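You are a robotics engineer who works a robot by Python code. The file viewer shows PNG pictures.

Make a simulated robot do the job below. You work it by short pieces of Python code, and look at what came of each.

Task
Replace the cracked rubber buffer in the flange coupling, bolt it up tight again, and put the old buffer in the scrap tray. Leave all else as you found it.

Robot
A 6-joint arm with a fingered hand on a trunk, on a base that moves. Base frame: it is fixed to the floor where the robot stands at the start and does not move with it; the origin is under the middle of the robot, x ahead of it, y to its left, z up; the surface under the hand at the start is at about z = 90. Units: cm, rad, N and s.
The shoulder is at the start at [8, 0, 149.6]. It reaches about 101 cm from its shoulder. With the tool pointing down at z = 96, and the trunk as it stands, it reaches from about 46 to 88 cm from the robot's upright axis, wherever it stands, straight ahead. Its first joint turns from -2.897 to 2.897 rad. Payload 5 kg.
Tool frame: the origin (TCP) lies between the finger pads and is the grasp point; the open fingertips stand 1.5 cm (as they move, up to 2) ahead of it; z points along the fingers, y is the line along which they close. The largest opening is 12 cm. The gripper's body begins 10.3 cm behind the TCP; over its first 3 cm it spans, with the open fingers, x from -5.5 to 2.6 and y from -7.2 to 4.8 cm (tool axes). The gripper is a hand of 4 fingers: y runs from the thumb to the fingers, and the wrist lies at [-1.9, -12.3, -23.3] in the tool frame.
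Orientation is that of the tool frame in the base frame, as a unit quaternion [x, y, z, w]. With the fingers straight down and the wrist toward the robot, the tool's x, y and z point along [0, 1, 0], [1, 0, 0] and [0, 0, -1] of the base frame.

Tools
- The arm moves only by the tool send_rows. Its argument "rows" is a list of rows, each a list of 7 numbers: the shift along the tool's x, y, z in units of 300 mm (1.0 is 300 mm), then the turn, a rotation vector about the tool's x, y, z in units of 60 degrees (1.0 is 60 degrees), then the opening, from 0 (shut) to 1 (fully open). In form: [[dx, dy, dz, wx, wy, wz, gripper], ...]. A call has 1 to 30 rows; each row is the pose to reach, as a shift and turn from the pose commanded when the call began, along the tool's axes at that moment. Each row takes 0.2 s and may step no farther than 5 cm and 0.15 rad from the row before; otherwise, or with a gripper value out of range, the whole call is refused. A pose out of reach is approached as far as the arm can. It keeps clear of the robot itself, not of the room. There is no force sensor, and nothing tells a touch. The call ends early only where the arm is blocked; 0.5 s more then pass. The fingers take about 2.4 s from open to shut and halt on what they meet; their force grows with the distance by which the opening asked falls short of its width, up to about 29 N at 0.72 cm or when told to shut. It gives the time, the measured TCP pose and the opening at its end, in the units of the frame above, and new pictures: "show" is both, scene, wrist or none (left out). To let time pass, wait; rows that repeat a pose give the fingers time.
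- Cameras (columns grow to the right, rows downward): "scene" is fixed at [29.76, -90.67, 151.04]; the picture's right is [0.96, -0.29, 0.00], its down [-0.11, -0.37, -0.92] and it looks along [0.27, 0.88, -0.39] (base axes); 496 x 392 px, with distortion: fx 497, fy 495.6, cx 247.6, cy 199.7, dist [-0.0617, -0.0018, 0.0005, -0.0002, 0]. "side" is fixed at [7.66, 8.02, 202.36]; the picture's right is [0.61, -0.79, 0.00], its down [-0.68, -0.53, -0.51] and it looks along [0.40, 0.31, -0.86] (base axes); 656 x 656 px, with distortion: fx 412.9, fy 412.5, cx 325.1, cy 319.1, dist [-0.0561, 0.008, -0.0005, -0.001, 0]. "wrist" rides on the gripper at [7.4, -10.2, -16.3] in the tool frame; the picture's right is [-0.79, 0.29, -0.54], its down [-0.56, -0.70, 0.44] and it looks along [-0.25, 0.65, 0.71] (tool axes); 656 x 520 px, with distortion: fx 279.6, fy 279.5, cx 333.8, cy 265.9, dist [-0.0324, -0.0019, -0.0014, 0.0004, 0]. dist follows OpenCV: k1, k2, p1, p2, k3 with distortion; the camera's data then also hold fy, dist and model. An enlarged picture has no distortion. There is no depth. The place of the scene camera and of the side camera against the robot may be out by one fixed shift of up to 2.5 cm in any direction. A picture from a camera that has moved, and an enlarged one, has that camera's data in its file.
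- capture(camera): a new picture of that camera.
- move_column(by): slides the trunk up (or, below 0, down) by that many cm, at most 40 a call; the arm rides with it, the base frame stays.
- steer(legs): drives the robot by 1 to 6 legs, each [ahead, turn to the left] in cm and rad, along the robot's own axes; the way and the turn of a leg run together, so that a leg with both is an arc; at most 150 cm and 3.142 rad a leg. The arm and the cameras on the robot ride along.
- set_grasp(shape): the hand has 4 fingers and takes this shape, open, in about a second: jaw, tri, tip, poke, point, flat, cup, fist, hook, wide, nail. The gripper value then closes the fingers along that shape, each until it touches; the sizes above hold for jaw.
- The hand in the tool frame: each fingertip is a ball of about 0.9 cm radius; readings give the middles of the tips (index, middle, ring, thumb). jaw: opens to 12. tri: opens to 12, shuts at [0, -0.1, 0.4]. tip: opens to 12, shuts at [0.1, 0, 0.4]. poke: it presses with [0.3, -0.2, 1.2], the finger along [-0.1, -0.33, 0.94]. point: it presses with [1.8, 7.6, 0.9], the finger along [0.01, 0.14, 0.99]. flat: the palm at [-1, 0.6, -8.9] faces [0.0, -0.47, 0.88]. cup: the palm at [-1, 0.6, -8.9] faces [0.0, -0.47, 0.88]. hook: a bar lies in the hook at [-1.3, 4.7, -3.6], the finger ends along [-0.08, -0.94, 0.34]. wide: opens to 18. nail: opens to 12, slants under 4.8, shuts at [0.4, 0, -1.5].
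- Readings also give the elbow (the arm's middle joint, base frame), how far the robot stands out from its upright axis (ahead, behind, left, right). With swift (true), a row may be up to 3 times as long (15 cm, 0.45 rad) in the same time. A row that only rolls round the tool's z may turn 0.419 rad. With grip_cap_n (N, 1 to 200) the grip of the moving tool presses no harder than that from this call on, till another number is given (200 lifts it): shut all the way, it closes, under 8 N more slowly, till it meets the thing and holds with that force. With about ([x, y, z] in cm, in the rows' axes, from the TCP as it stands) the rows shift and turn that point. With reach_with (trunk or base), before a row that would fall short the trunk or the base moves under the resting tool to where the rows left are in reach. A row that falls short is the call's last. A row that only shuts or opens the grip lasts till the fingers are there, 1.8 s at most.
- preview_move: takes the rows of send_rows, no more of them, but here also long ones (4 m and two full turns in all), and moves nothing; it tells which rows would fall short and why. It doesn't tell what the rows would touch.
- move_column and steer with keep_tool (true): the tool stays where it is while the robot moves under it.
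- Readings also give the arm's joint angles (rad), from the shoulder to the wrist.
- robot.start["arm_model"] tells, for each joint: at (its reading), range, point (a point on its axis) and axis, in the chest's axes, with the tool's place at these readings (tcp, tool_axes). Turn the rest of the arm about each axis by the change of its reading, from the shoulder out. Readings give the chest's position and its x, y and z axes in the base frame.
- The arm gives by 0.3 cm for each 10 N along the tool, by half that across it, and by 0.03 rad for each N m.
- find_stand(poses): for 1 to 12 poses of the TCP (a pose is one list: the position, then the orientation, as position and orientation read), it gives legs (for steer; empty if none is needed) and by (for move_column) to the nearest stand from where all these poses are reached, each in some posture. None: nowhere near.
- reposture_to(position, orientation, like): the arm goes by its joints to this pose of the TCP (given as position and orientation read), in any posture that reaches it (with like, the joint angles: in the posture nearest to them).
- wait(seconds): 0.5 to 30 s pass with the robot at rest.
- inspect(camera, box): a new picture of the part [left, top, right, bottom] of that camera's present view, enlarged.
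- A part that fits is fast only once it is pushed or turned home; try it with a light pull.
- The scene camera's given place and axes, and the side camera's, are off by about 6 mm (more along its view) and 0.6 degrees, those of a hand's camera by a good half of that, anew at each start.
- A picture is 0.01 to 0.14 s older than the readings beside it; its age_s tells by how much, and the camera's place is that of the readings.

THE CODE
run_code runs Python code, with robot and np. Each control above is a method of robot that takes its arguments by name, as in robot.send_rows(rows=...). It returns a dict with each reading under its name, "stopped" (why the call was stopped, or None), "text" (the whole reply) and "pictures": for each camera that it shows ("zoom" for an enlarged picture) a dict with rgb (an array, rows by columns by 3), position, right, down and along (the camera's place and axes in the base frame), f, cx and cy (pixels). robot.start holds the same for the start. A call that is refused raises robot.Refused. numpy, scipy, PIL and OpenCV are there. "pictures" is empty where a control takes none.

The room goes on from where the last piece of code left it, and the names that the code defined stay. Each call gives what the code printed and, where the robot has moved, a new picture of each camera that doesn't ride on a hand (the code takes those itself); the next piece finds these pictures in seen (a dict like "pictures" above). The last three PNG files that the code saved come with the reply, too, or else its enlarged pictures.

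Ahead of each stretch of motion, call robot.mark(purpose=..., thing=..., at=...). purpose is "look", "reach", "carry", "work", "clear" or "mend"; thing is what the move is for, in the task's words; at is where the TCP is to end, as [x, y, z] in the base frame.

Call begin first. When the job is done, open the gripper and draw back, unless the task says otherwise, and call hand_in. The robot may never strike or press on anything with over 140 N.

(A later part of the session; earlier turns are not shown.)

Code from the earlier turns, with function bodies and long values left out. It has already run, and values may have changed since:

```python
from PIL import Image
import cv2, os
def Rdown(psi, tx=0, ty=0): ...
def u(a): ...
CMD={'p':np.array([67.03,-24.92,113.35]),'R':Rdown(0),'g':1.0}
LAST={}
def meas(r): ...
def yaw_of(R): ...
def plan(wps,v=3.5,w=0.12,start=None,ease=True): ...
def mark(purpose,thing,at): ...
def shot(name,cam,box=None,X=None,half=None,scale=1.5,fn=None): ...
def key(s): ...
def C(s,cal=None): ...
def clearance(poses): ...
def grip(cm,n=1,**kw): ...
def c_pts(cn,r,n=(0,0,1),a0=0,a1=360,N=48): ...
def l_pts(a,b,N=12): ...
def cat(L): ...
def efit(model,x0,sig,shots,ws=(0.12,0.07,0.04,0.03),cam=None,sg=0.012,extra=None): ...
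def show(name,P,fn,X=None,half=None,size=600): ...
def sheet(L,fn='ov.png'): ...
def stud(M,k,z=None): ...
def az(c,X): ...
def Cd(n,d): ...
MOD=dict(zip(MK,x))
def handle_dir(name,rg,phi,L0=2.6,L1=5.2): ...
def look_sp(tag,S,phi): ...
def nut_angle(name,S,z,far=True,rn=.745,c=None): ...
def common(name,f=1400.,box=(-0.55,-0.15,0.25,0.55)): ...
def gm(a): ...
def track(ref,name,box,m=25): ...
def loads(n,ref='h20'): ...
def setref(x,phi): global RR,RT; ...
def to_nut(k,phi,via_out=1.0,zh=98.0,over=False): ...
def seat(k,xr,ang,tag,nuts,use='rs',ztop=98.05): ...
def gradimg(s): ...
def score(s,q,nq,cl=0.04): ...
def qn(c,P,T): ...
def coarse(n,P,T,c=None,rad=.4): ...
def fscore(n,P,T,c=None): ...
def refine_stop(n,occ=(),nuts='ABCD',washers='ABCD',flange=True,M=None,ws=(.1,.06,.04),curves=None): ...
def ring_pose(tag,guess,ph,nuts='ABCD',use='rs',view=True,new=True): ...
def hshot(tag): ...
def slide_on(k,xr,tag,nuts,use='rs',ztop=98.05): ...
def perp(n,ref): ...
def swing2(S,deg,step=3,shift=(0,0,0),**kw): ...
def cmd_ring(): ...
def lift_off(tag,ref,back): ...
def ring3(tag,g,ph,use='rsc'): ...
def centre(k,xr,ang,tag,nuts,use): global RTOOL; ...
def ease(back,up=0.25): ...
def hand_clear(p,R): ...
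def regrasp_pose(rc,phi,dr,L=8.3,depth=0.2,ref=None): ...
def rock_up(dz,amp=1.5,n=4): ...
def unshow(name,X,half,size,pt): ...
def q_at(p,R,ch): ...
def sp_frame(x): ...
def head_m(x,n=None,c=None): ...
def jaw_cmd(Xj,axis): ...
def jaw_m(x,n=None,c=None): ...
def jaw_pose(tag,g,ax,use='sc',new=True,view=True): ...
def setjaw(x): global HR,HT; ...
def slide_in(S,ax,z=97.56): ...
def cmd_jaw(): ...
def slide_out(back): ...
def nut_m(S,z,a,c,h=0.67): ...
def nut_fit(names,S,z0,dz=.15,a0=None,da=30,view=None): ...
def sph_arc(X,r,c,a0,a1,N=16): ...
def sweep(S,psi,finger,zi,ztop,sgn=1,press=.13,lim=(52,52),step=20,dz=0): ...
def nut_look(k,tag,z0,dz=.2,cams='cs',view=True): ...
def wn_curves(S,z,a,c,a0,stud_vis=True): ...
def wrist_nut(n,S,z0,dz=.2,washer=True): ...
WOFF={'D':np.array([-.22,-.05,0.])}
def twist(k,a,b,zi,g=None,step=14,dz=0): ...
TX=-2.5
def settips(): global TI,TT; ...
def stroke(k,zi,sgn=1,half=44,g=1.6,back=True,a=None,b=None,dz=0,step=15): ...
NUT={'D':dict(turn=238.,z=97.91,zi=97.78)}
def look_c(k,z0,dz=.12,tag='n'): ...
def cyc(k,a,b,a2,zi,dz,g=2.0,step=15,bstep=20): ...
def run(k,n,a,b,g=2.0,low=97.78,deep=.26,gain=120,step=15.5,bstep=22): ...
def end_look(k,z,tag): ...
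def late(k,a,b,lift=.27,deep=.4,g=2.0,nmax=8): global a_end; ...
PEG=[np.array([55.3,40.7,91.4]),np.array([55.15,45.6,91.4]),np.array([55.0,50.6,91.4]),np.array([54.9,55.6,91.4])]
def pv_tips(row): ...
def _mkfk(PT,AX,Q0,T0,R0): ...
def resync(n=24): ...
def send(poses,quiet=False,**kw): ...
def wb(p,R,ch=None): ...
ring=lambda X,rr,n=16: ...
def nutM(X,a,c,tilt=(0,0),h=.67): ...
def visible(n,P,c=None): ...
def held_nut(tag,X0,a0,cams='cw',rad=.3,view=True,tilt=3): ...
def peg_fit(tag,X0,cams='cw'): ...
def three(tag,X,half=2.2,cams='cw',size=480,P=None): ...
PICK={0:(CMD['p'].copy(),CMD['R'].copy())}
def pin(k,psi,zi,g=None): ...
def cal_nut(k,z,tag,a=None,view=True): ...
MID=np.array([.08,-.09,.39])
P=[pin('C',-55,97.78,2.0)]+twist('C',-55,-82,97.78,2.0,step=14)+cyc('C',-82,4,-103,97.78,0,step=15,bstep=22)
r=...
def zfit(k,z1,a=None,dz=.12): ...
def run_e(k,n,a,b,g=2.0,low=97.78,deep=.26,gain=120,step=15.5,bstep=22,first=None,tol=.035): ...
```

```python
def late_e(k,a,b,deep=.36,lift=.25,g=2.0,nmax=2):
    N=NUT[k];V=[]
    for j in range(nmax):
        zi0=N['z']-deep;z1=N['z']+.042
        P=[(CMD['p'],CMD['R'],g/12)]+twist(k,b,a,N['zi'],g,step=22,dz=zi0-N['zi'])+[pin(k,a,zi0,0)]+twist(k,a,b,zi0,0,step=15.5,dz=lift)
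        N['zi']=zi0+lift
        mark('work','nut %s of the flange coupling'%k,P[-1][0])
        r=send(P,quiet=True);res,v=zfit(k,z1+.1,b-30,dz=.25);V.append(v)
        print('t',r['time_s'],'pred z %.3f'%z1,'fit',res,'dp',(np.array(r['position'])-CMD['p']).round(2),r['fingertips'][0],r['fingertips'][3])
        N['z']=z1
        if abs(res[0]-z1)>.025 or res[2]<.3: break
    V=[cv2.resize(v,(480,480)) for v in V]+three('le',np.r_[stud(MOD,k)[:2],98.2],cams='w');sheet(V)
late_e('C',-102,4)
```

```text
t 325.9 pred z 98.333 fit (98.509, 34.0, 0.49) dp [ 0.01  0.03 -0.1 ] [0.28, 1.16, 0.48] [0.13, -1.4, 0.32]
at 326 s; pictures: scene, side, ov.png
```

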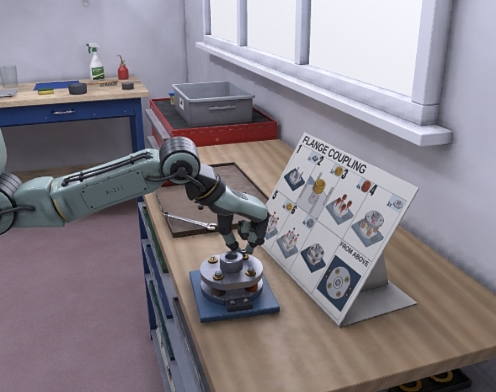

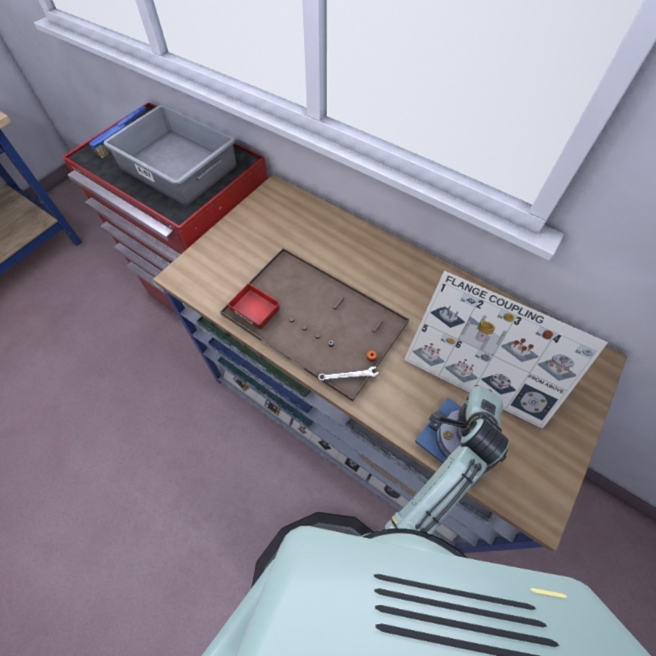

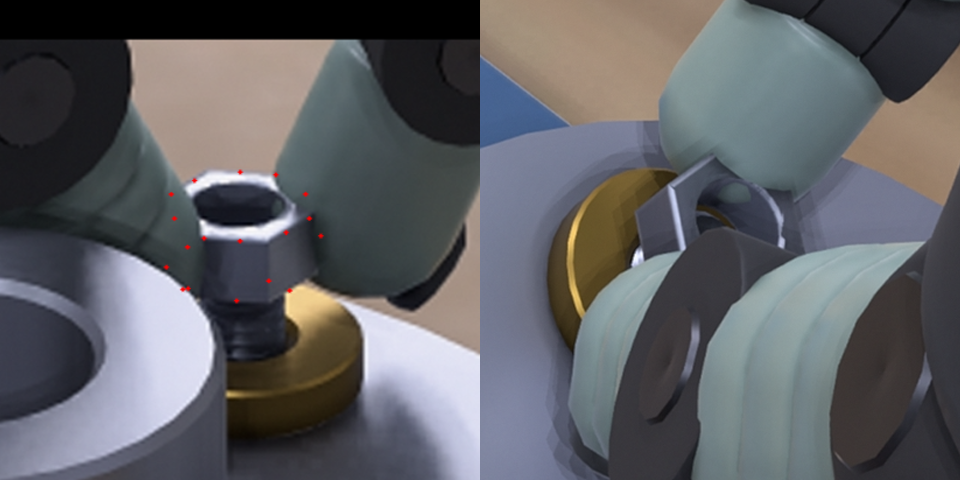

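```python
def refine_peg(i):
    X0=PEG[i]
    for c_,cam in(('c','scene'),('s','side')): shot(c_+'pg',cam,X=X0,half=3,fn='t')
    os.remove('t.png')
    def model(x,n,c):
        a0=az(c,X0);X=np.r_[x[:2],X0[2]];L=[c_pts(X-[0,0,.03],.775,a0=a0+110,a1=a0+250,N=12),c_pts(X-[0,0,.6],.78,a0=a0-70,a1=a0+70,N=12)]
        for s_ in(-90,90): v=X+.785*u(a0+s_);L.append(l_pts(v-[0,0,.1],v-[0,0,.5],6))
        return cat(L)
    x,sd=efit(model,X0[:2],[.2,.2],['cpg','spg'],ws=(.15,.08,.05))
    print('peg',i,x.round(3),sd.round(3),[fscore(n,*model(x,n,C(n))) for n in('cpg','spg')])
    return np.r_[x,X0[2]],[show(n,model(x,n,C(n))[0],None,X=X0,half=1.6,size=300) for n in('cpg','spg')]
V=[];PG={}
for i in range(4): PG[i],v=refine_peg(i);V.append(np.vstack(v))
Image.fromarray(np.hstack(V)).save('pegs.png')
def to_peg(i,psi=20,hover=2.0,via=None):
    ps=CMD['p'].copy();Rp=Rdown(psi,tx=TX)
    tgt=PEG[i]+[.09,.10,hover]-Rp@np.r_[MID[:2],0]
    y0=yaw_of(CMD['R']);f=lambda t:Rdown(y0+(psi-y0)*t,TX)
    W=via or [(ps+[0,0,1.3],None,None),(ps+[0,2.2,2.9],f(.1),None)]
    P=plan(W+[((55,max(14,ps[1]+12),101.2),f(.45),None),(tgt+[0,-5,3.0],f(.93),None),(tgt,Rp,None)],v=[.9]+[2.5]*(len(W)-1)+[4.3,4.3,2.2],w=.14)
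    clearance(P);return P
P=to_peg(1);print(len(P))
mark('carry','nut C of the flange coupling',P[-1][0])
r=send(P);print(r['fingertips'])
three('p1',PEG[1]+[0,0,1],half=3);p,R=meas(r)
Xn,an,tl,V=held_nut('p1',p+R@[.05,-.15,0.0],50)
print('in tool',R.T@(Xn-p),'nut-peg',Xn-PG[1]);sheet(V)
```

```text
peg 0 [55.288 40.751] [0.004 0.006] [0.38, 0.51]
peg 1 [55.121 45.727] [0.004 0.004] [0.24, 0.62]
peg 2 [54.9   50.715] [0.005 0.004] [0.01, 0.65]
peg 3 [54.735 55.709] [0.005 0.004] [0.02, 0.67]
clear wrist/hand/cam [27.244  5.322 27.902] ik err 0.0 q end [-0.834  0.388  0.     1.192 -0.365 -0.981  0.596]
16
t 329.6 p [55.41 45.65 93.36] dp [ 0.058 -0.006 -0.044] drot(deg,base) [-0.11  0.01 -0.05] yaw 20.0 grip 0.98 STOP: None
[[0.26, 1.2, 0.41], [-1.11, -0.36, -6.82], [-3.31, -0.5, -7.81], [0.07, -1.53, 0.37]]
nut top [55.341 45.556 93.128] ang 46.0 tilt [-1.3 -2.6] sd [0.01 0.   0.   0.62 0.41 0.54] [0.44, 0.34]
in tool [-0.065 -0.107  0.227] nut-peg [ 0.22  -0.172  1.728]
at 330 s; pictures: scene, side, pegs.png, ov.png
```

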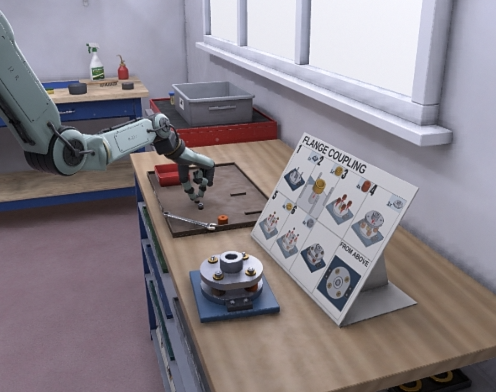

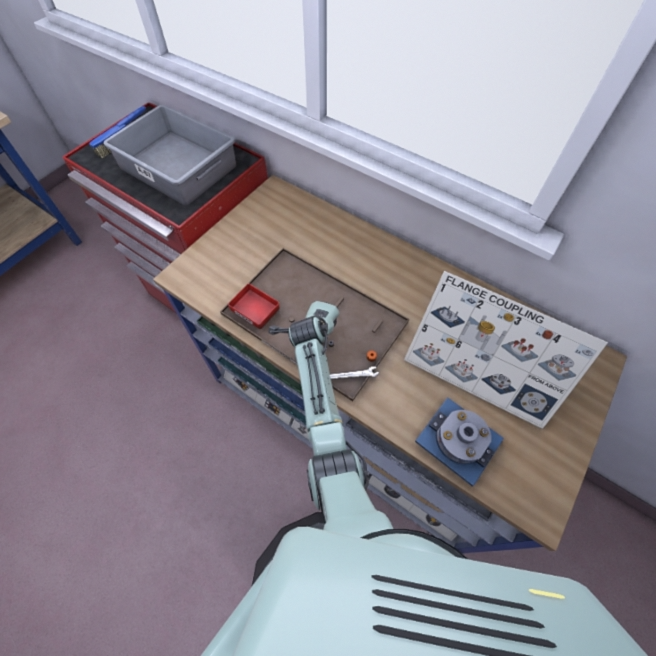

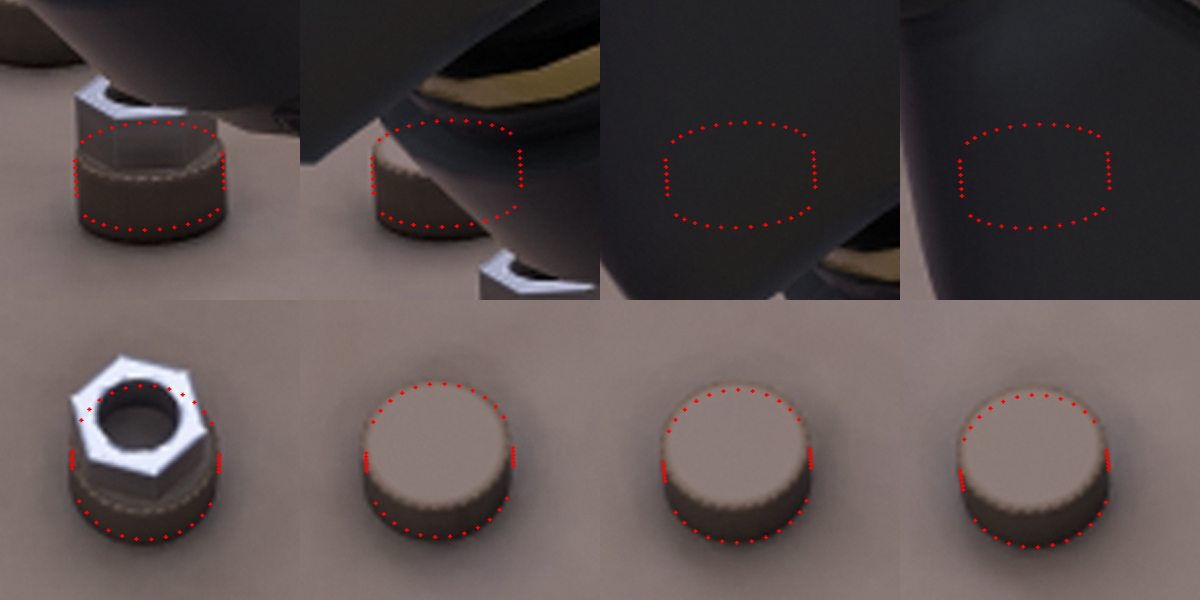

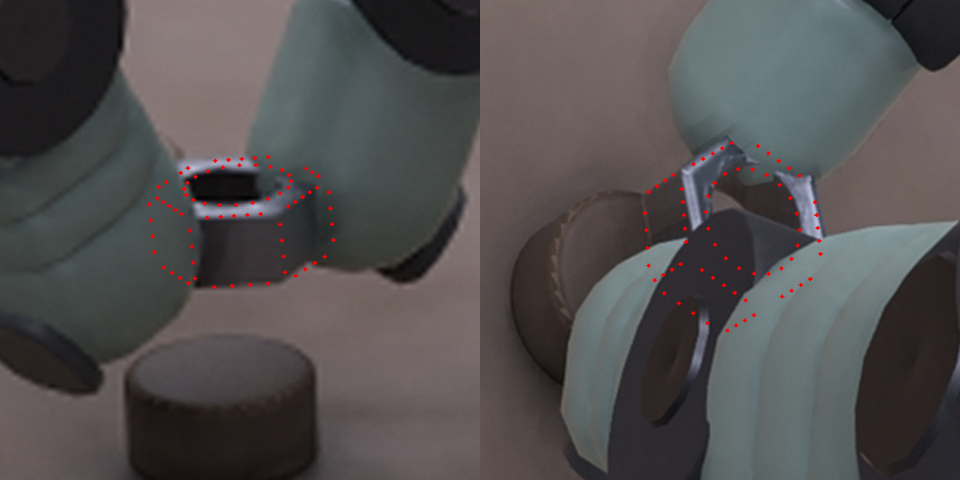

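```python
def set_down(i,Xn,floor=92.28):
    d=PG[i]-Xn;dz=max(d[2]+.67,floor-CMD['p'][2]);t1=CMD['p']+[d[0],d[1],dz];p_=CMD['p'].copy()
    mark('carry','nut of the flange coupling',t1)
    P=[(p_+[d[0]*.8,d[1]*.8,dz*.5],CMD['R'],0),(t1+[0,0,.15],CMD['R'],0),(t1,CMD['R'],0),(t1,CMD['R'],2.1/12)]
    r=send(P,grip_cap_n=5);PICK[i]=(CMD['p'].copy(),CMD['R'].copy())
    sheet(three('p3_%d'%i,PEG[i]+[0,0,.4]))
set_down(1,Xn+[-.02,0,0])
```

```text
t 331.7 p [55.21 45.77 92.13] dp [ 0.058 -0.057 -0.216] drot(deg,base) [-0.11  0.01 -0.05] yaw 20.0 grip 2.18 STOP: None
at 332 s; pictures: scene, side, ov.png
```

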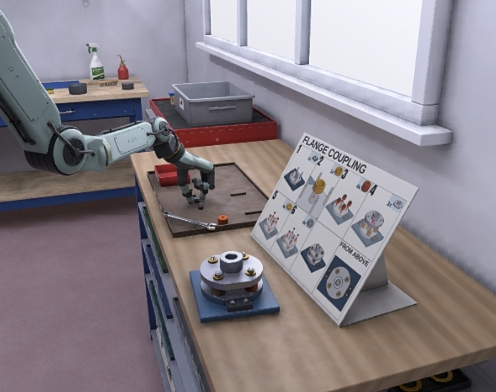

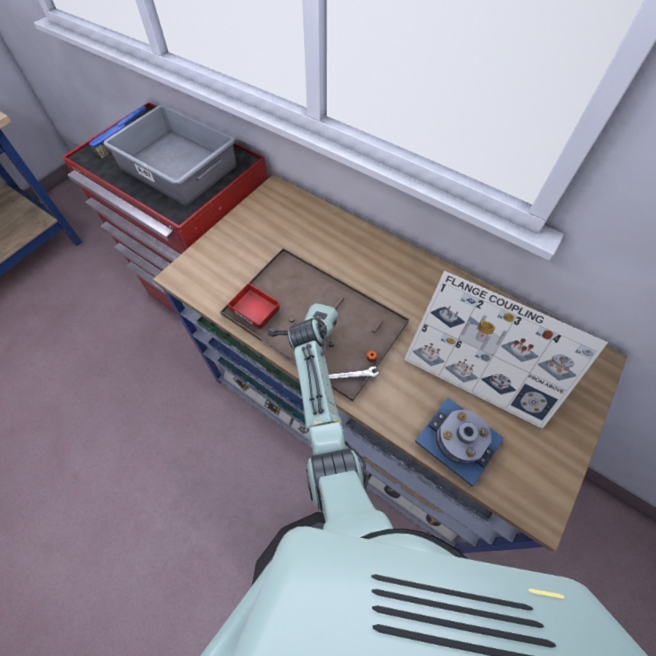

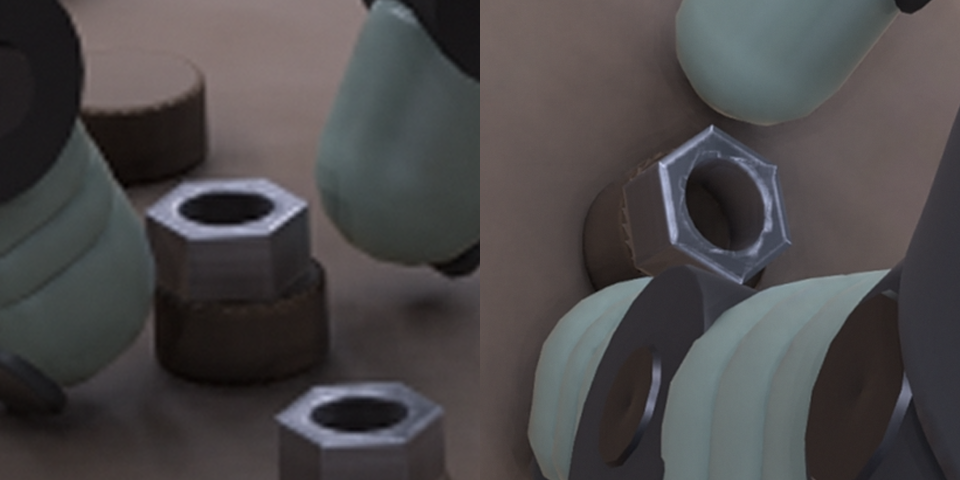

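```python
WOFF['A']=np.array([-.12,-.03,0.])
ps=CMD['p'].copy()
pe,Re,_=pin('A',-48,97.82)
P=plan([(ps+[0,0,1.5],None,2.3),((54.5,38,96.5),Rdown(12,TX),None),((49.6,2,101.3),Rdown(-38,TX),None),(pe+[0,.15,1.9],Re,None),(pe,Re,None)],v=[1.2,3.5,4.3,3,1],w=.14)
clearance(P+twist('A',-48,-98,97.82)+twist('A',-98,10,97.82));print(len(P))
mark('reach','nut A of the flange coupling',pe)
r=send(P);print(r['fingertips'])
cal_nut('A',97.855,'a1');print(nut_fit(['ca1'],stud(MOD,'A'),97.86))
```

```text
clear wrist/hand/cam [22.93   7.231 15.59 ] ik err 0.0 q end [ 0.373 -0.16   0.     2.015  0.355 -1.261 -0.552]
19
t 335.8 p [49.59 -7.03 98.26] dp [0.103 0.068 0.046] drot(deg,base) [0.15 0.04 0.35] yaw -47.7 grip 2.39 STOP: None
[[0.22, 2.07, 0.49], [-1.2, -0.4, -5.63], [-3.34, -0.79, -6.64], [-0.02, -2.1, 0.29]]
A score 0.52 angle 4.0 real hand - commanded [ 0.122 -0.025  0.   ]
(97.87, 4.5, 0.65)
at 336 s; pictures: scene, side, ov.png
```

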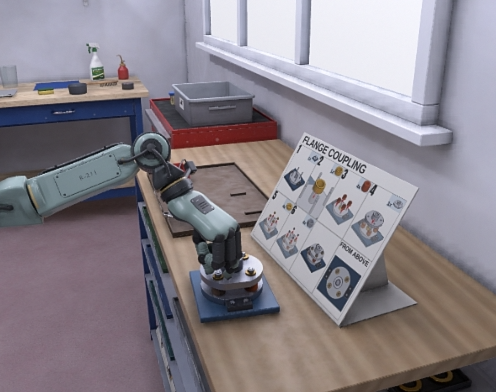

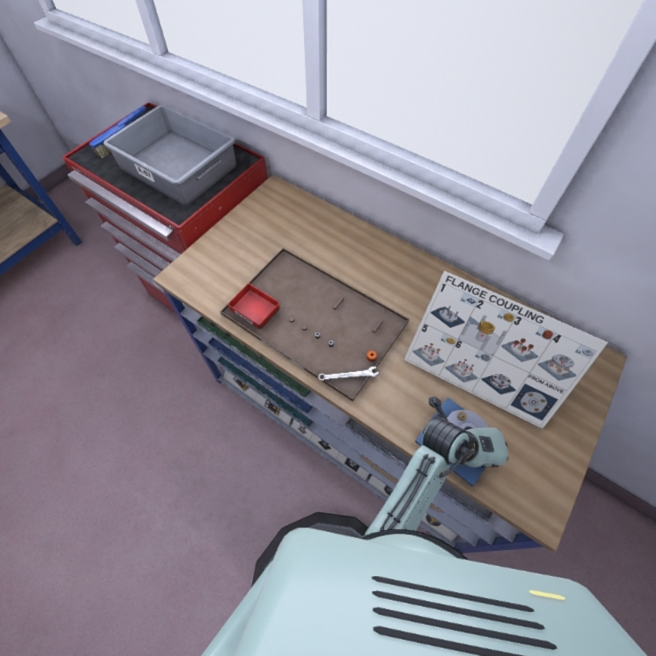

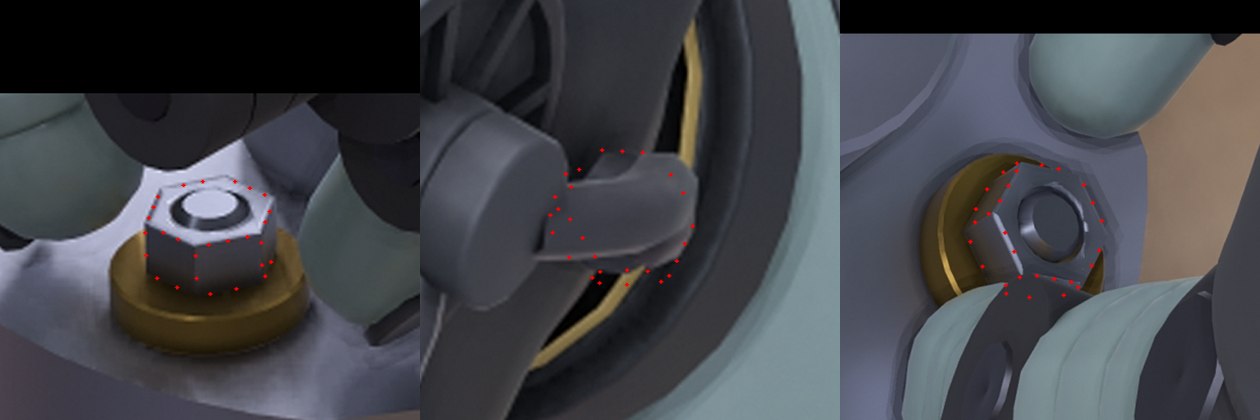

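```python
WOFF['A']=np.array([.04,-.03,0.])
NUT['A']=dict(z=97.86,turn=68.,zi=97.8)
P=[pin('A',-55,97.8,2.0)]+twist('A',-55,-80,97.8,2.0,step=14)+[pin('A',-80,97.8,0)]+twist('A',-80,8,97.8,0,step=15)
mark('work','nut A of the flange coupling',P[-1][0])
r=send(P,grip_cap_n=10);print(r['fingertips'],zfit('A',97.89,8-30)[0])
NUT['A'].update(z=97.893,turn=161.)
run_e('A',4,-98,8,low=97.8,deep=.26)
```

```text
t 339.1 p [49.59 -7.09 98.52] dp [ 0.169 -0.03   0.326] drot(deg,base) [-0.06 -0.51  0.27] yaw 8.3 grip 0.38 STOP: None
[[0.27, 0.47, 0.26], [-1.12, -0.18, -6.92], [-3.25, -0.5, -7.73], [0.01, -0.58, 0.07]] (97.888, 38.0, 0.24)
t 344.4 pred z 97.935 fit (97.925, 36.5, 0.24) dp [ 0.02 -0.13  0.14] [0.19, 1.14, 0.54] [0.12, -1.22, 0.32]
t 350.0 pred z 97.976 fit (97.965, 38.0, 0.23) dp [ 0.3 -0.1  0.3] [0.29, 0.82, 0.55] [0.12, -1.31, 0.26]
t 355.8 pred z 98.018 fit (98.012, 33.5, 0.27) dp [ 0.01 -0.15  0.19] [0.27, 1.11, 0.46] [0.21, -1.21, 0.31]
t 361.2 pred z 98.060 fit (98.058, 26.0, 0.27) dp [ 0.06 -0.26  0.01] [0.17, 1.09, 0.36] [0.24, -1.29, 0.16]
at 361 s; pictures: scene, side, ov.png
```

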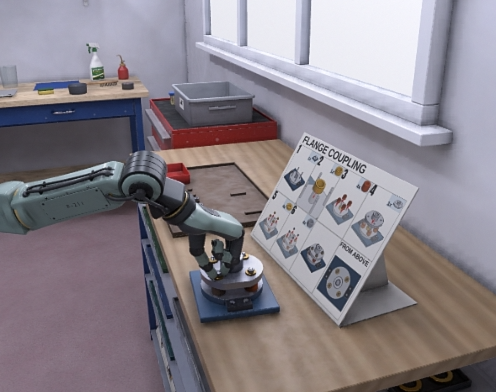

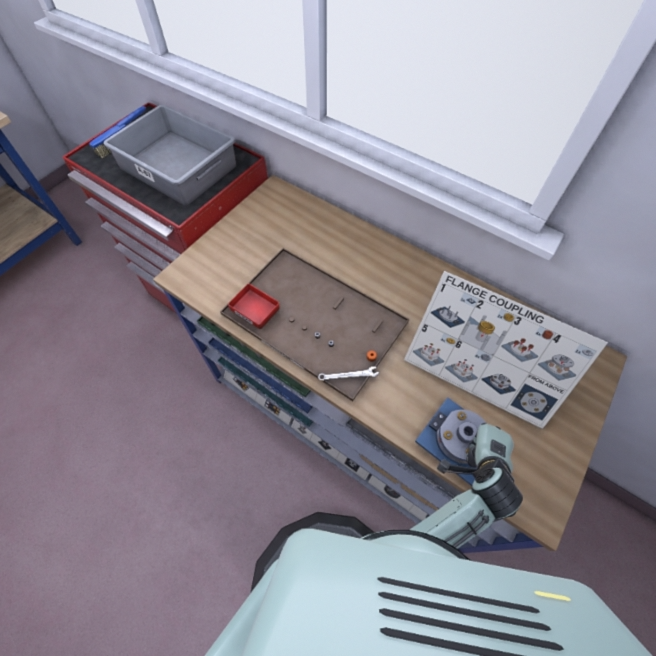

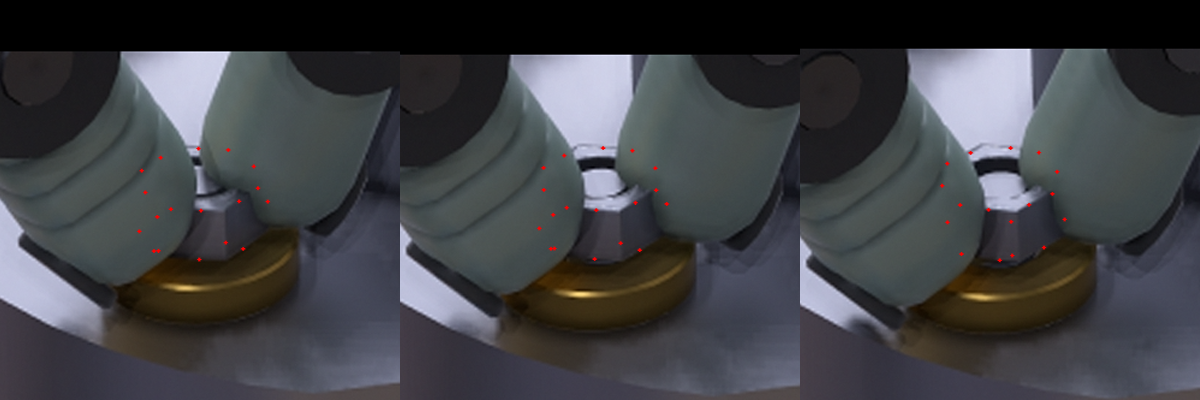

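```python
NUT['A']['z']=98.057
def run_e(k,n,a,b,g=2.0,low=97.7,deep=.38,gain=120,step=15.5,bstep=22,first=None,tol=.035,smin=.22):
    """strokes that end with the fingers shut at b; first: yaw at which the open fingers stand now"""
    N=NUT[k];V=[];sg=np.sign(b-a)
    for j in range(n):
        z1=N['z']+sg*gain/360*.125;zi0=max(low,N['z']-deep);zi1=max(low,z1-deep)
        if first is not None and j==0: P=[(CMD['p'],CMD['R'],0)]+twist(k,first,b,N['zi'],0,step=step,dz=zi1-N['zi'])
        else: P=[(CMD['p'],CMD['R'],g/12)]+twist(k,round(yaw_of(CMD['R']),1),a,N['zi'],g,step=bstep,dz=zi0-N['zi'])+[pin(k,a,zi0,0)]+twist(k,a,b,zi0,0,step=step,dz=zi1-zi0)
        N['zi']=zi1
        mark('work','nut %s of the flange coupling'%k,P[-1][0])
        r=send(P,quiet=True)
        res,v=zfit(k,z1,b-30);V.append(v)
        print('t',r['time_s'],'pred z %.3f'%z1,'fit',res,'dp',(np.array(r['position'])-CMD['p']).round(2),r['fingertips'][0],r['fingertips'][3])
        N['turn']+=sg*gain
        if res[2]>smin:
            N['z']=(res[0]*2+z1)/3
            if abs(res[0]-z1)>tol: print('off prediction'); break
        else: N['z']=z1
        if r['fingertips'][0][1]-r['fingertips'][3][1]<1.7: print('rode over'); break
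    sheet(V[-3:])
run_e('A',6,-99,6.5)
```

```text
t 366.6 pred z 98.099 fit (98.094, 36.5, 0.19) dp [ 0.1  -0.15  0.11] [0.22, 0.95, 0.53] [0.05, -1.18, 0.25]
t 372.0 pred z 98.140 fit (98.113, 35.0, 0.22) dp [-0.01 -0.15  0.09] [0.26, 1.13, 0.23] [-0.05, -1.12, 0.08]
t 377.1 pred z 98.182 fit (98.136, 36.5, 0.2) dp [ 0.02 -0.12  0.03] [0.26, 1.13, 0.23] [-0.01, -1.13, 0.2]
t 382.0 pred z 98.224 fit (98.162, 39.5, 0.39) dp [-0.01 -0.18  0.04] [0.29, 1.41, 0.46] [0.14, -1.31, 0.24]
off prediction
at 382 s; pictures: scene, side, ov.png
```

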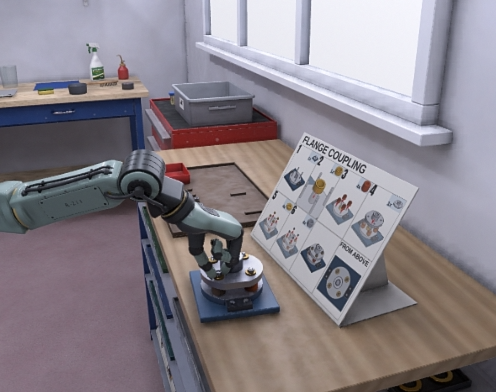

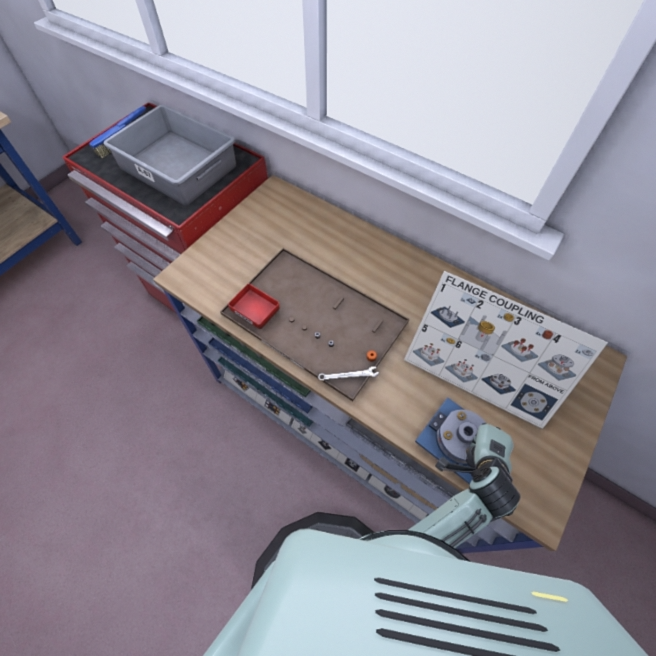

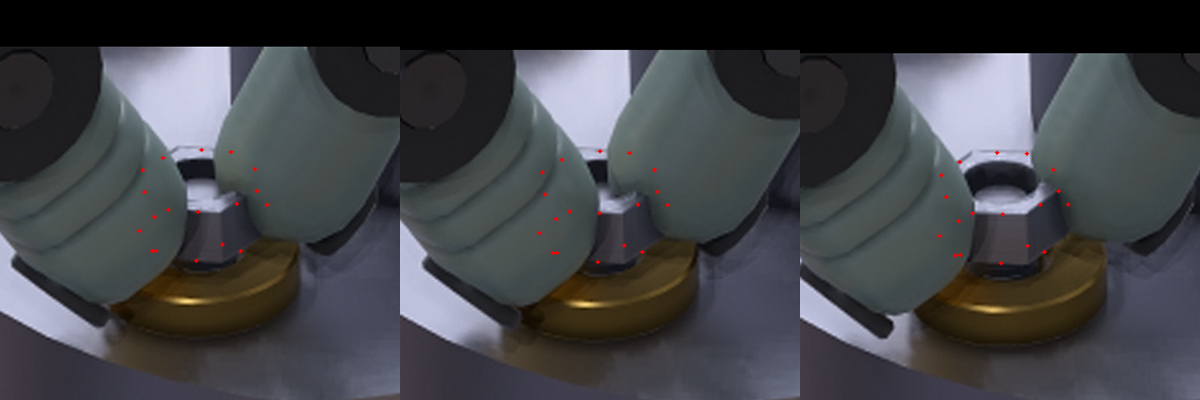

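```python
off=cal_nut('A',98.162,'a2',a=38.)
print(LAST['r']['text'])
```

```text
A score 0.44 angle 38.0 real hand - commanded [ 0.081 -0.178  0.   ]
time_s: 382.0
position: [49.41, -7.24, 98.28]
orientation: [0.667, 0.744, 0.019, 0.017]
grip_width: 1.57
shape: tip
fingertips: [[0.29, 1.41, 0.46], [-1.14, -0.4, -6.92], [-3.37, -0.6, -7.78], [0.14, -1.31, 0.24]]
joint angles: [0.358, -0.182, 0.0, 2.033, 0.312, -1.229, -0.478]
elbow: [4.79, 1.11, 115.43]
joints allow a turn about the tool's z of: [1.92, -1.396]
trunk travel left (down, up): [-83.9, 0.1]
robot x, y, heading: [-0.51, 0.21, -0.007]
stands out: [54.3, 29.6, 33.8, 33.8]
chest position: [-0.02, -0.1, 155.85]
chest axes: [[1.0, -0.0001, -0.0002], [0.0001, 1.0, 0.0008], [0.0002, -0.0008, 1.0]]
at 382 s; pictures: ov.png
```

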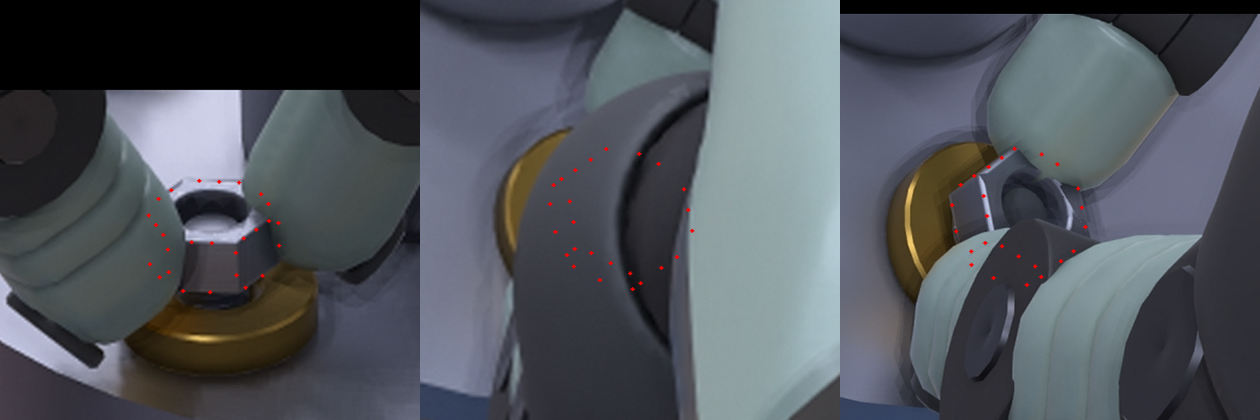

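```python
N=NUT['A'];N['z']=98.162;zi0=N['z']-.33
P=[(CMD['p'],CMD['R'],2.1/12)]+twist('A',6.5,-99,N['zi'],2.1,step=22,dz=zi0-N['zi']);N['zi']=zi0
mark('work','nut A of the flange coupling',P[-1][0])
r=send(P);print(r['fingertips'])
cal_nut('A',98.162,'a3',view=False)
X=np.r_[stud(MOD,'A')[:2],98.1];V=[show(c_+'a3',np.zeros((1,3)),None,X=X,half=3,size=420) for c_ in 'csw']
r=grip(0);cal_nut('A',98.162,'a4',view=False)
V2=[show(c_+'a4',np.zeros((1,3)),None,X=X,half=3,size=420) for c_ in 'csw']
Image.fromarray(np.vstack([np.hstack(V),np.hstack(V2)])).save('ov.png')
```

```text
t 384.6 p [49.38 -7.01 98.13] dp [ 0.133  0.04  -0.096] drot(deg,base) [-0.4  -0.39  0.06] yaw -99.0 grip 2.24 STOP: None
[[0.24, 1.69, 0.4], [-1.14, -0.45, -6.31], [-3.32, -0.82, -7.25], [0.05, -1.79, 0.32]]
A score 0.51 angle 40.0 real hand - commanded [0.365 0.086 0.   ]
t 385.9 p [49.23 -7.09 98.25] dp [-0.017 -0.04   0.024] drot(deg,base) [-0.02  0.15  0.05] yaw -98.9 grip 1.11 STOP: None
  tips [0.21, 1.22, 0.38] [-0.09, -1.46, 0.31]
A score 0.35 angle 52.0 real hand - commanded [-0.004 -0.173  0.   ]
at 386 s; pictures: scene, side, ov.png
```

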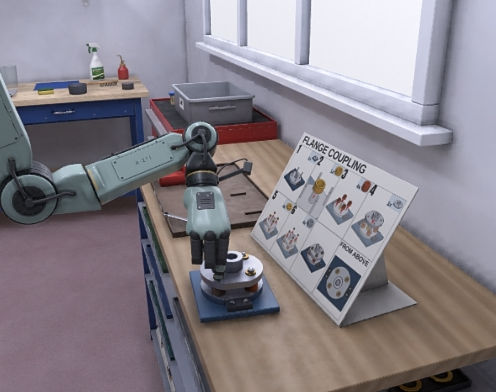

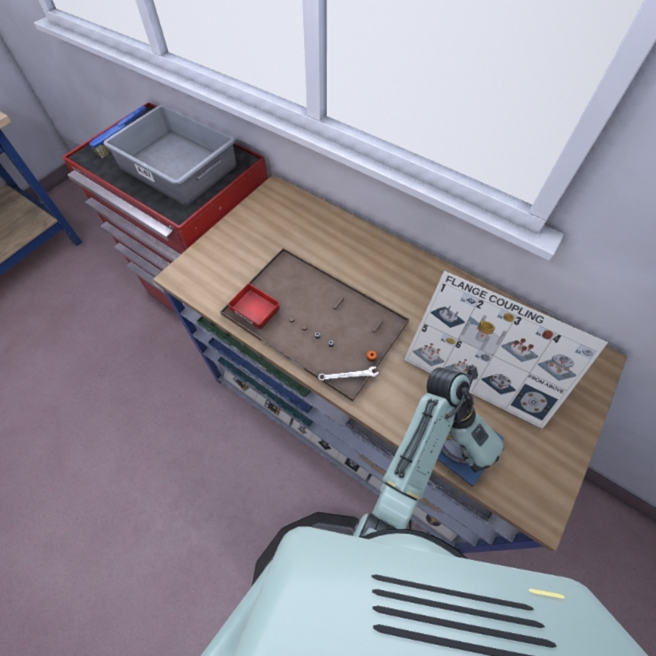

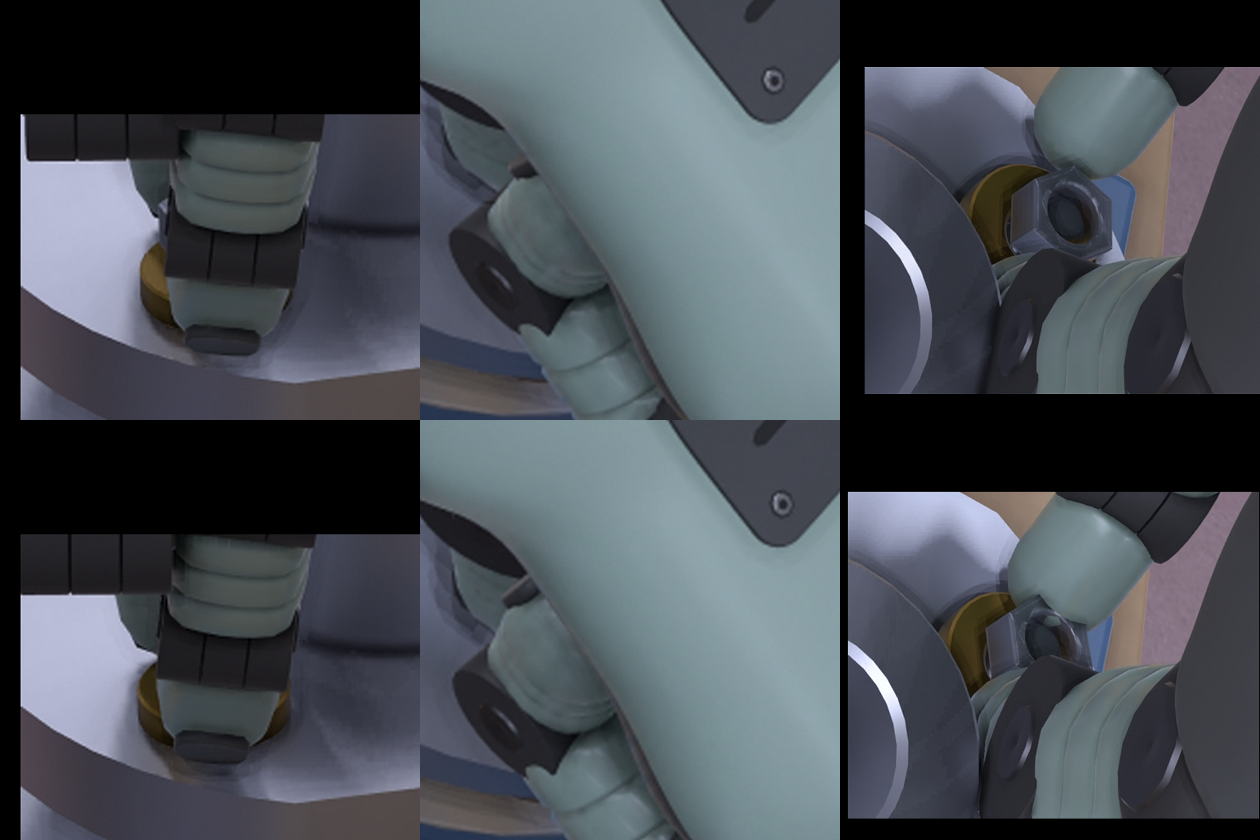

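```python
def twist(k,a,b,zi,g=None,step=14,dz=0,ease=True):
    D=abs(b-a)
    if ease and D>2.2*step:
        n=3
        while True:
            w=np.ones(n);w[0]=.7;w[-1]=.35;w[-2]=min(w[-2],.75)
            if D*w.max()/w.sum()<=step: break
            n+=1
        f=np.cumsum(w)/w.sum()
    else: n=max(1,int(np.ceil(D/step)));f=np.arange(1,n+1)/n
    return [pin(k,a+(b-a)*x,zi+dz*x,g) for x in f]
print(len(twist('A',6.5,-99,98,step=23)),len(twist('A',6.5,-99,98,step=18.5)))
run_e('A',3,-99,6.5,g=2.1,deep=.33,step=18.5,bstep=23,first=-99)
```

```text
6 7
t 388.3 pred z 98.204 fit (98.201, 33.5, 0.37) dp [ 0.07 -0.12  0.04] [0.17, 1.35, 0.47] [0.06, -1.34, 0.34]
t 394.5 pred z 98.244 fit (98.245, 32.0, 0.38) dp [ 0.06 -0.12  0.05] [0.17, 1.35, 0.47] [-0.04, -1.43, 0.27]
t 400.8 pred z 98.286 fit (98.287, 35.0, 0.38) dp [ 0.12 -0.04 -0.06] [0.17, 1.35, 0.47] [-0.04, -1.43, 0.27]
at 401 s; pictures: scene, side, ov.png
```

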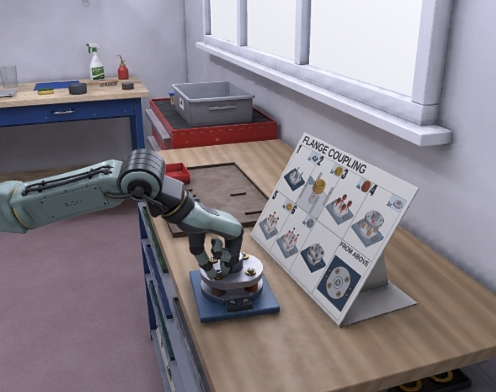

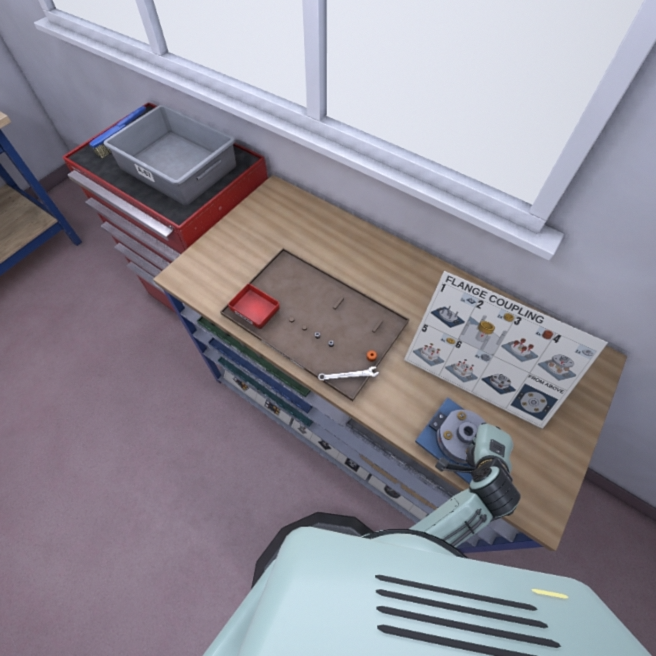

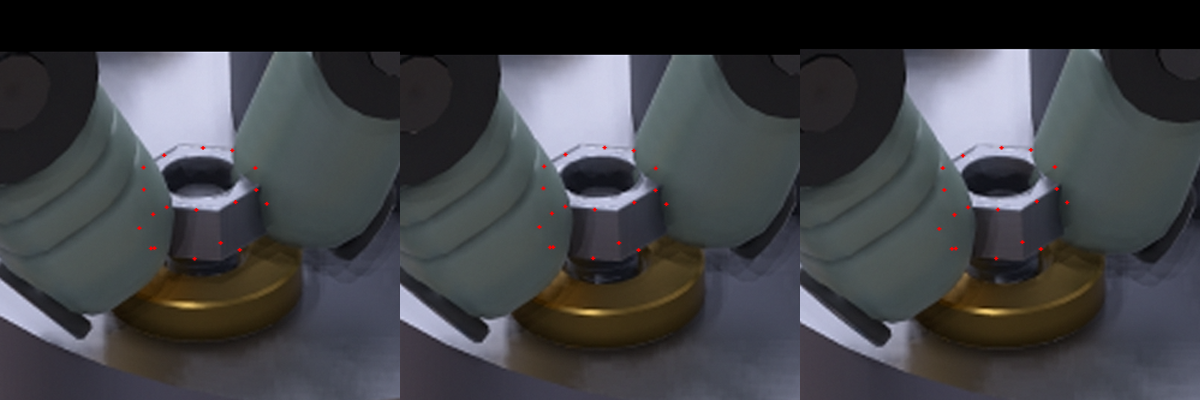

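```python
def late_e(k,a,b,deep=.4,lift=.25,g=2.1,nmax=2):
    N=NUT[k];V=[]
    for j in range(nmax):
        zi0=N['z']-deep;z1=N['z']+.042
        P=[(CMD['p'],CMD['R'],g/12)]+twist(k,b,a,N['zi'],g,step=23,dz=zi0-N['zi'])+[pin(k,a,zi0,0)]+twist(k,a,b,zi0,0,step=18.5,dz=lift)
        N['zi']=zi0+lift
        mark('work','nut %s of the flange coupling'%k,P[-1][0])
        r=send(P,quiet=True);res,v=zfit(k,z1+.1,b-30,dz=.25);V.append(v)
        print('t',r['time_s'],'pred z %.3f'%z1,'fit',res,'dp',(np.array(r['position'])-CMD['p']).round(2),r['fingertips'][0],r['fingertips'][3])
        N['z']=z1
        if abs(res[0]-z1)>.025 or res[2]<.3: break
    V=[cv2.resize(v,(480,480)) for v in V]+three('le',np.r_[stud(MOD,k)[:2],98.2],cams='w');sheet(V)
run_e('A',1,-99,6.5,g=2.1,deep=.35,step=18.5,bstep=23)
if abs(NUT['A']['z']-98.33)<.02: late_e('A',-99,6.5,nmax=1)
```

```text
t 406.8 pred z 98.328 fit (98.332, 33.5, 0.37) dp [ 0.17 -0.07  0.06] [0.22, 1.19, 0.54] [-0.01, -1.5, 0.3]
t 413.0 pred z 98.373 fit (98.661, 47.0, 0.28) dp [-0.05 -0.04  0.03] [0.26, 1.26, 0.44] [-0.03, -1.4, 0.31]
at 413 s; pictures: scene, side, ov.png
```

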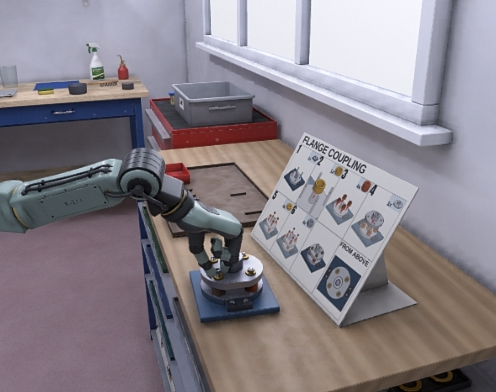

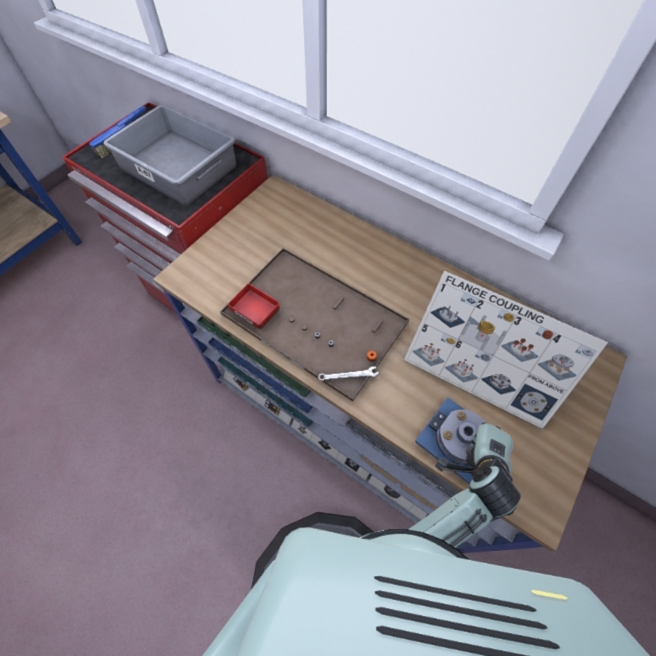

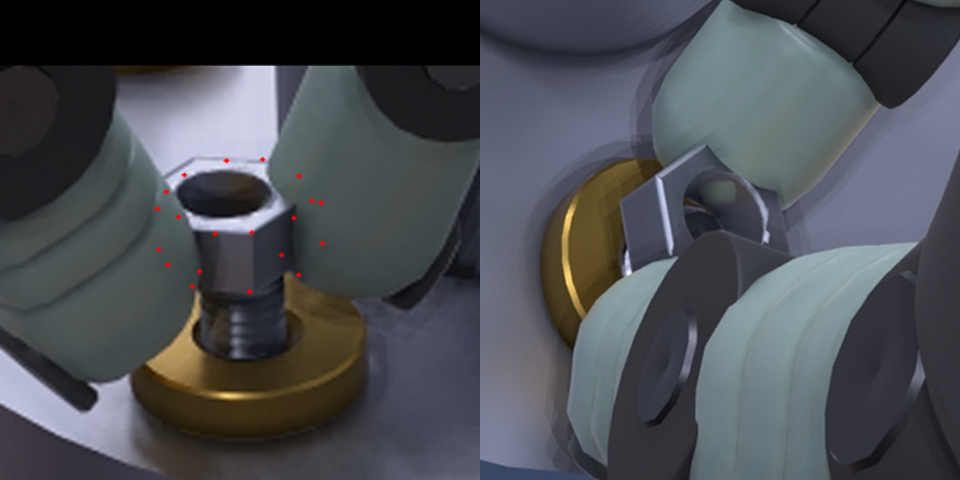

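```python
PG[2]=np.array([54.93,50.73,91.4]);PG[3]=np.array([54.76,55.72,91.4])
def to_peg(i,psi=20,hover=1.9,via=None):
    ps=CMD['p'].copy();Rp=Rdown(psi,tx=TX)
    tgt=PG[i]+[-.02,.12,hover]-Rp@np.r_[MID[:2],0]
    y0=yaw_of(CMD['R']);f=lambda t:Rdown(y0+(psi-y0)*t,TX)
    W=via or [(ps+[0,0,1.4],None,None),(ps+[0,2.2,3.0],f(.1),None)]
    P=plan(W+[((53.5,max(14,ps[1]+12),101.2),f(.45),None),(tgt+[0,-5,3.0],f(.93),None),(tgt,Rp,None)],v=[.9]+[2.5]*(len(W)-1)+[4.3,4.3,2.2],w=.14)
    clearance(P);return P
P=to_peg(2,25);print(len(P))
mark('carry','nut A of the flange coupling',P[-1][0])
r=send(P);print(r['fingertips'])
three('p1',PG[2]+[0,0,1],half=3);p,R=meas(r)
Xn,an,tl,V=held_nut('p1',p+R@[.15,-.15,0.0],55)
print('in tool',R.T@(Xn-p),'nut-peg',Xn-PG[2]);sheet(V)
```

```text
clear wrist/hand/cam [27.514  5.773 30.876] ik err 0.0 q end [-0.88   0.491  0.     1.022 -0.355 -0.905  0.577]
19
t 417.3 p [54.92 50.86 93.31] dp [-0.105  0.045  0.006] drot(deg,base) [-0.02  0.25 -0.25] yaw 24.7 grip 0.73 STOP: None
[[0.22, 1.2, 0.49], [-1.1, -0.35, -6.89], [-3.34, -0.51, -7.78], [-0.04, -1.47, 0.33]]
nut top [54.874 50.945 93.22 ] ang 47.7 tilt [-2.6 -0.2] sd [0.01 0.   0.   0.58 0.5  0.67] [0.36, 0.46]
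in tool [ 0.096 -0.01   0.09 ] nut-peg [-0.056  0.215  1.82 ]
at 417 s; pictures: scene, side, ov.png
```

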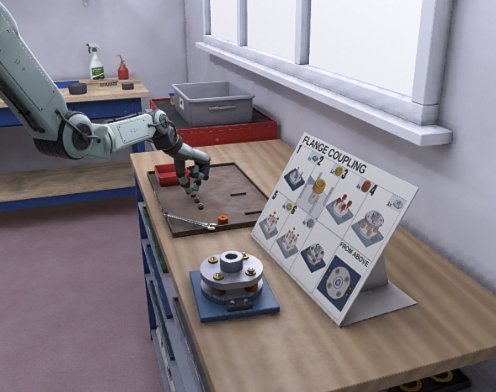

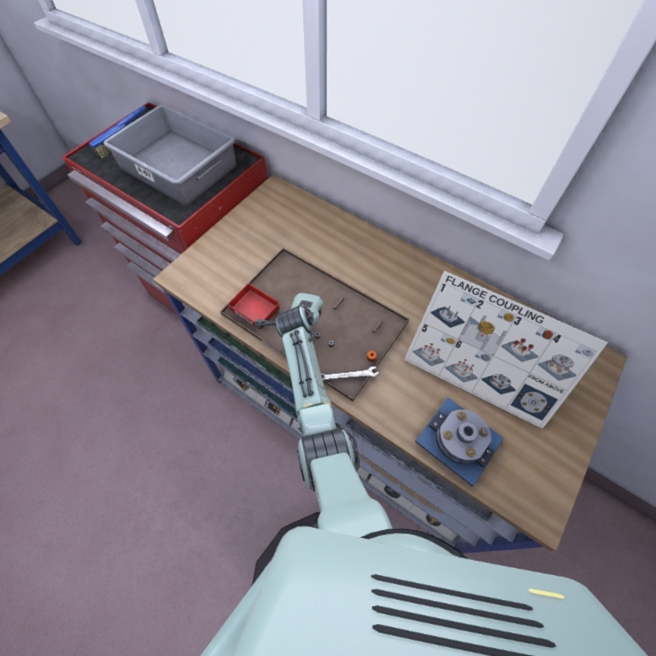

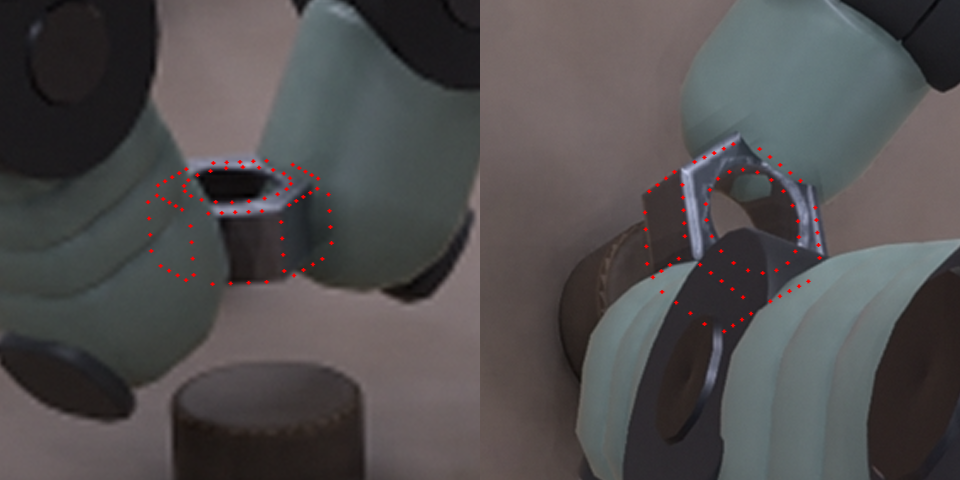

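```python
PG[2]+= [.07,0,0];PG[3]+=[.07,0,0]
set_down(2,Xn,floor=92.25)
```

```text
t 419.4 p [55.2  50.56 92.19] dp [ 0.049 -0.041 -0.06 ] drot(deg,base) [-0.02  0.25 -0.25] yaw 24.7 grip 2.27 STOP: None
at 419 s; pictures: scene, side, ov.png
```

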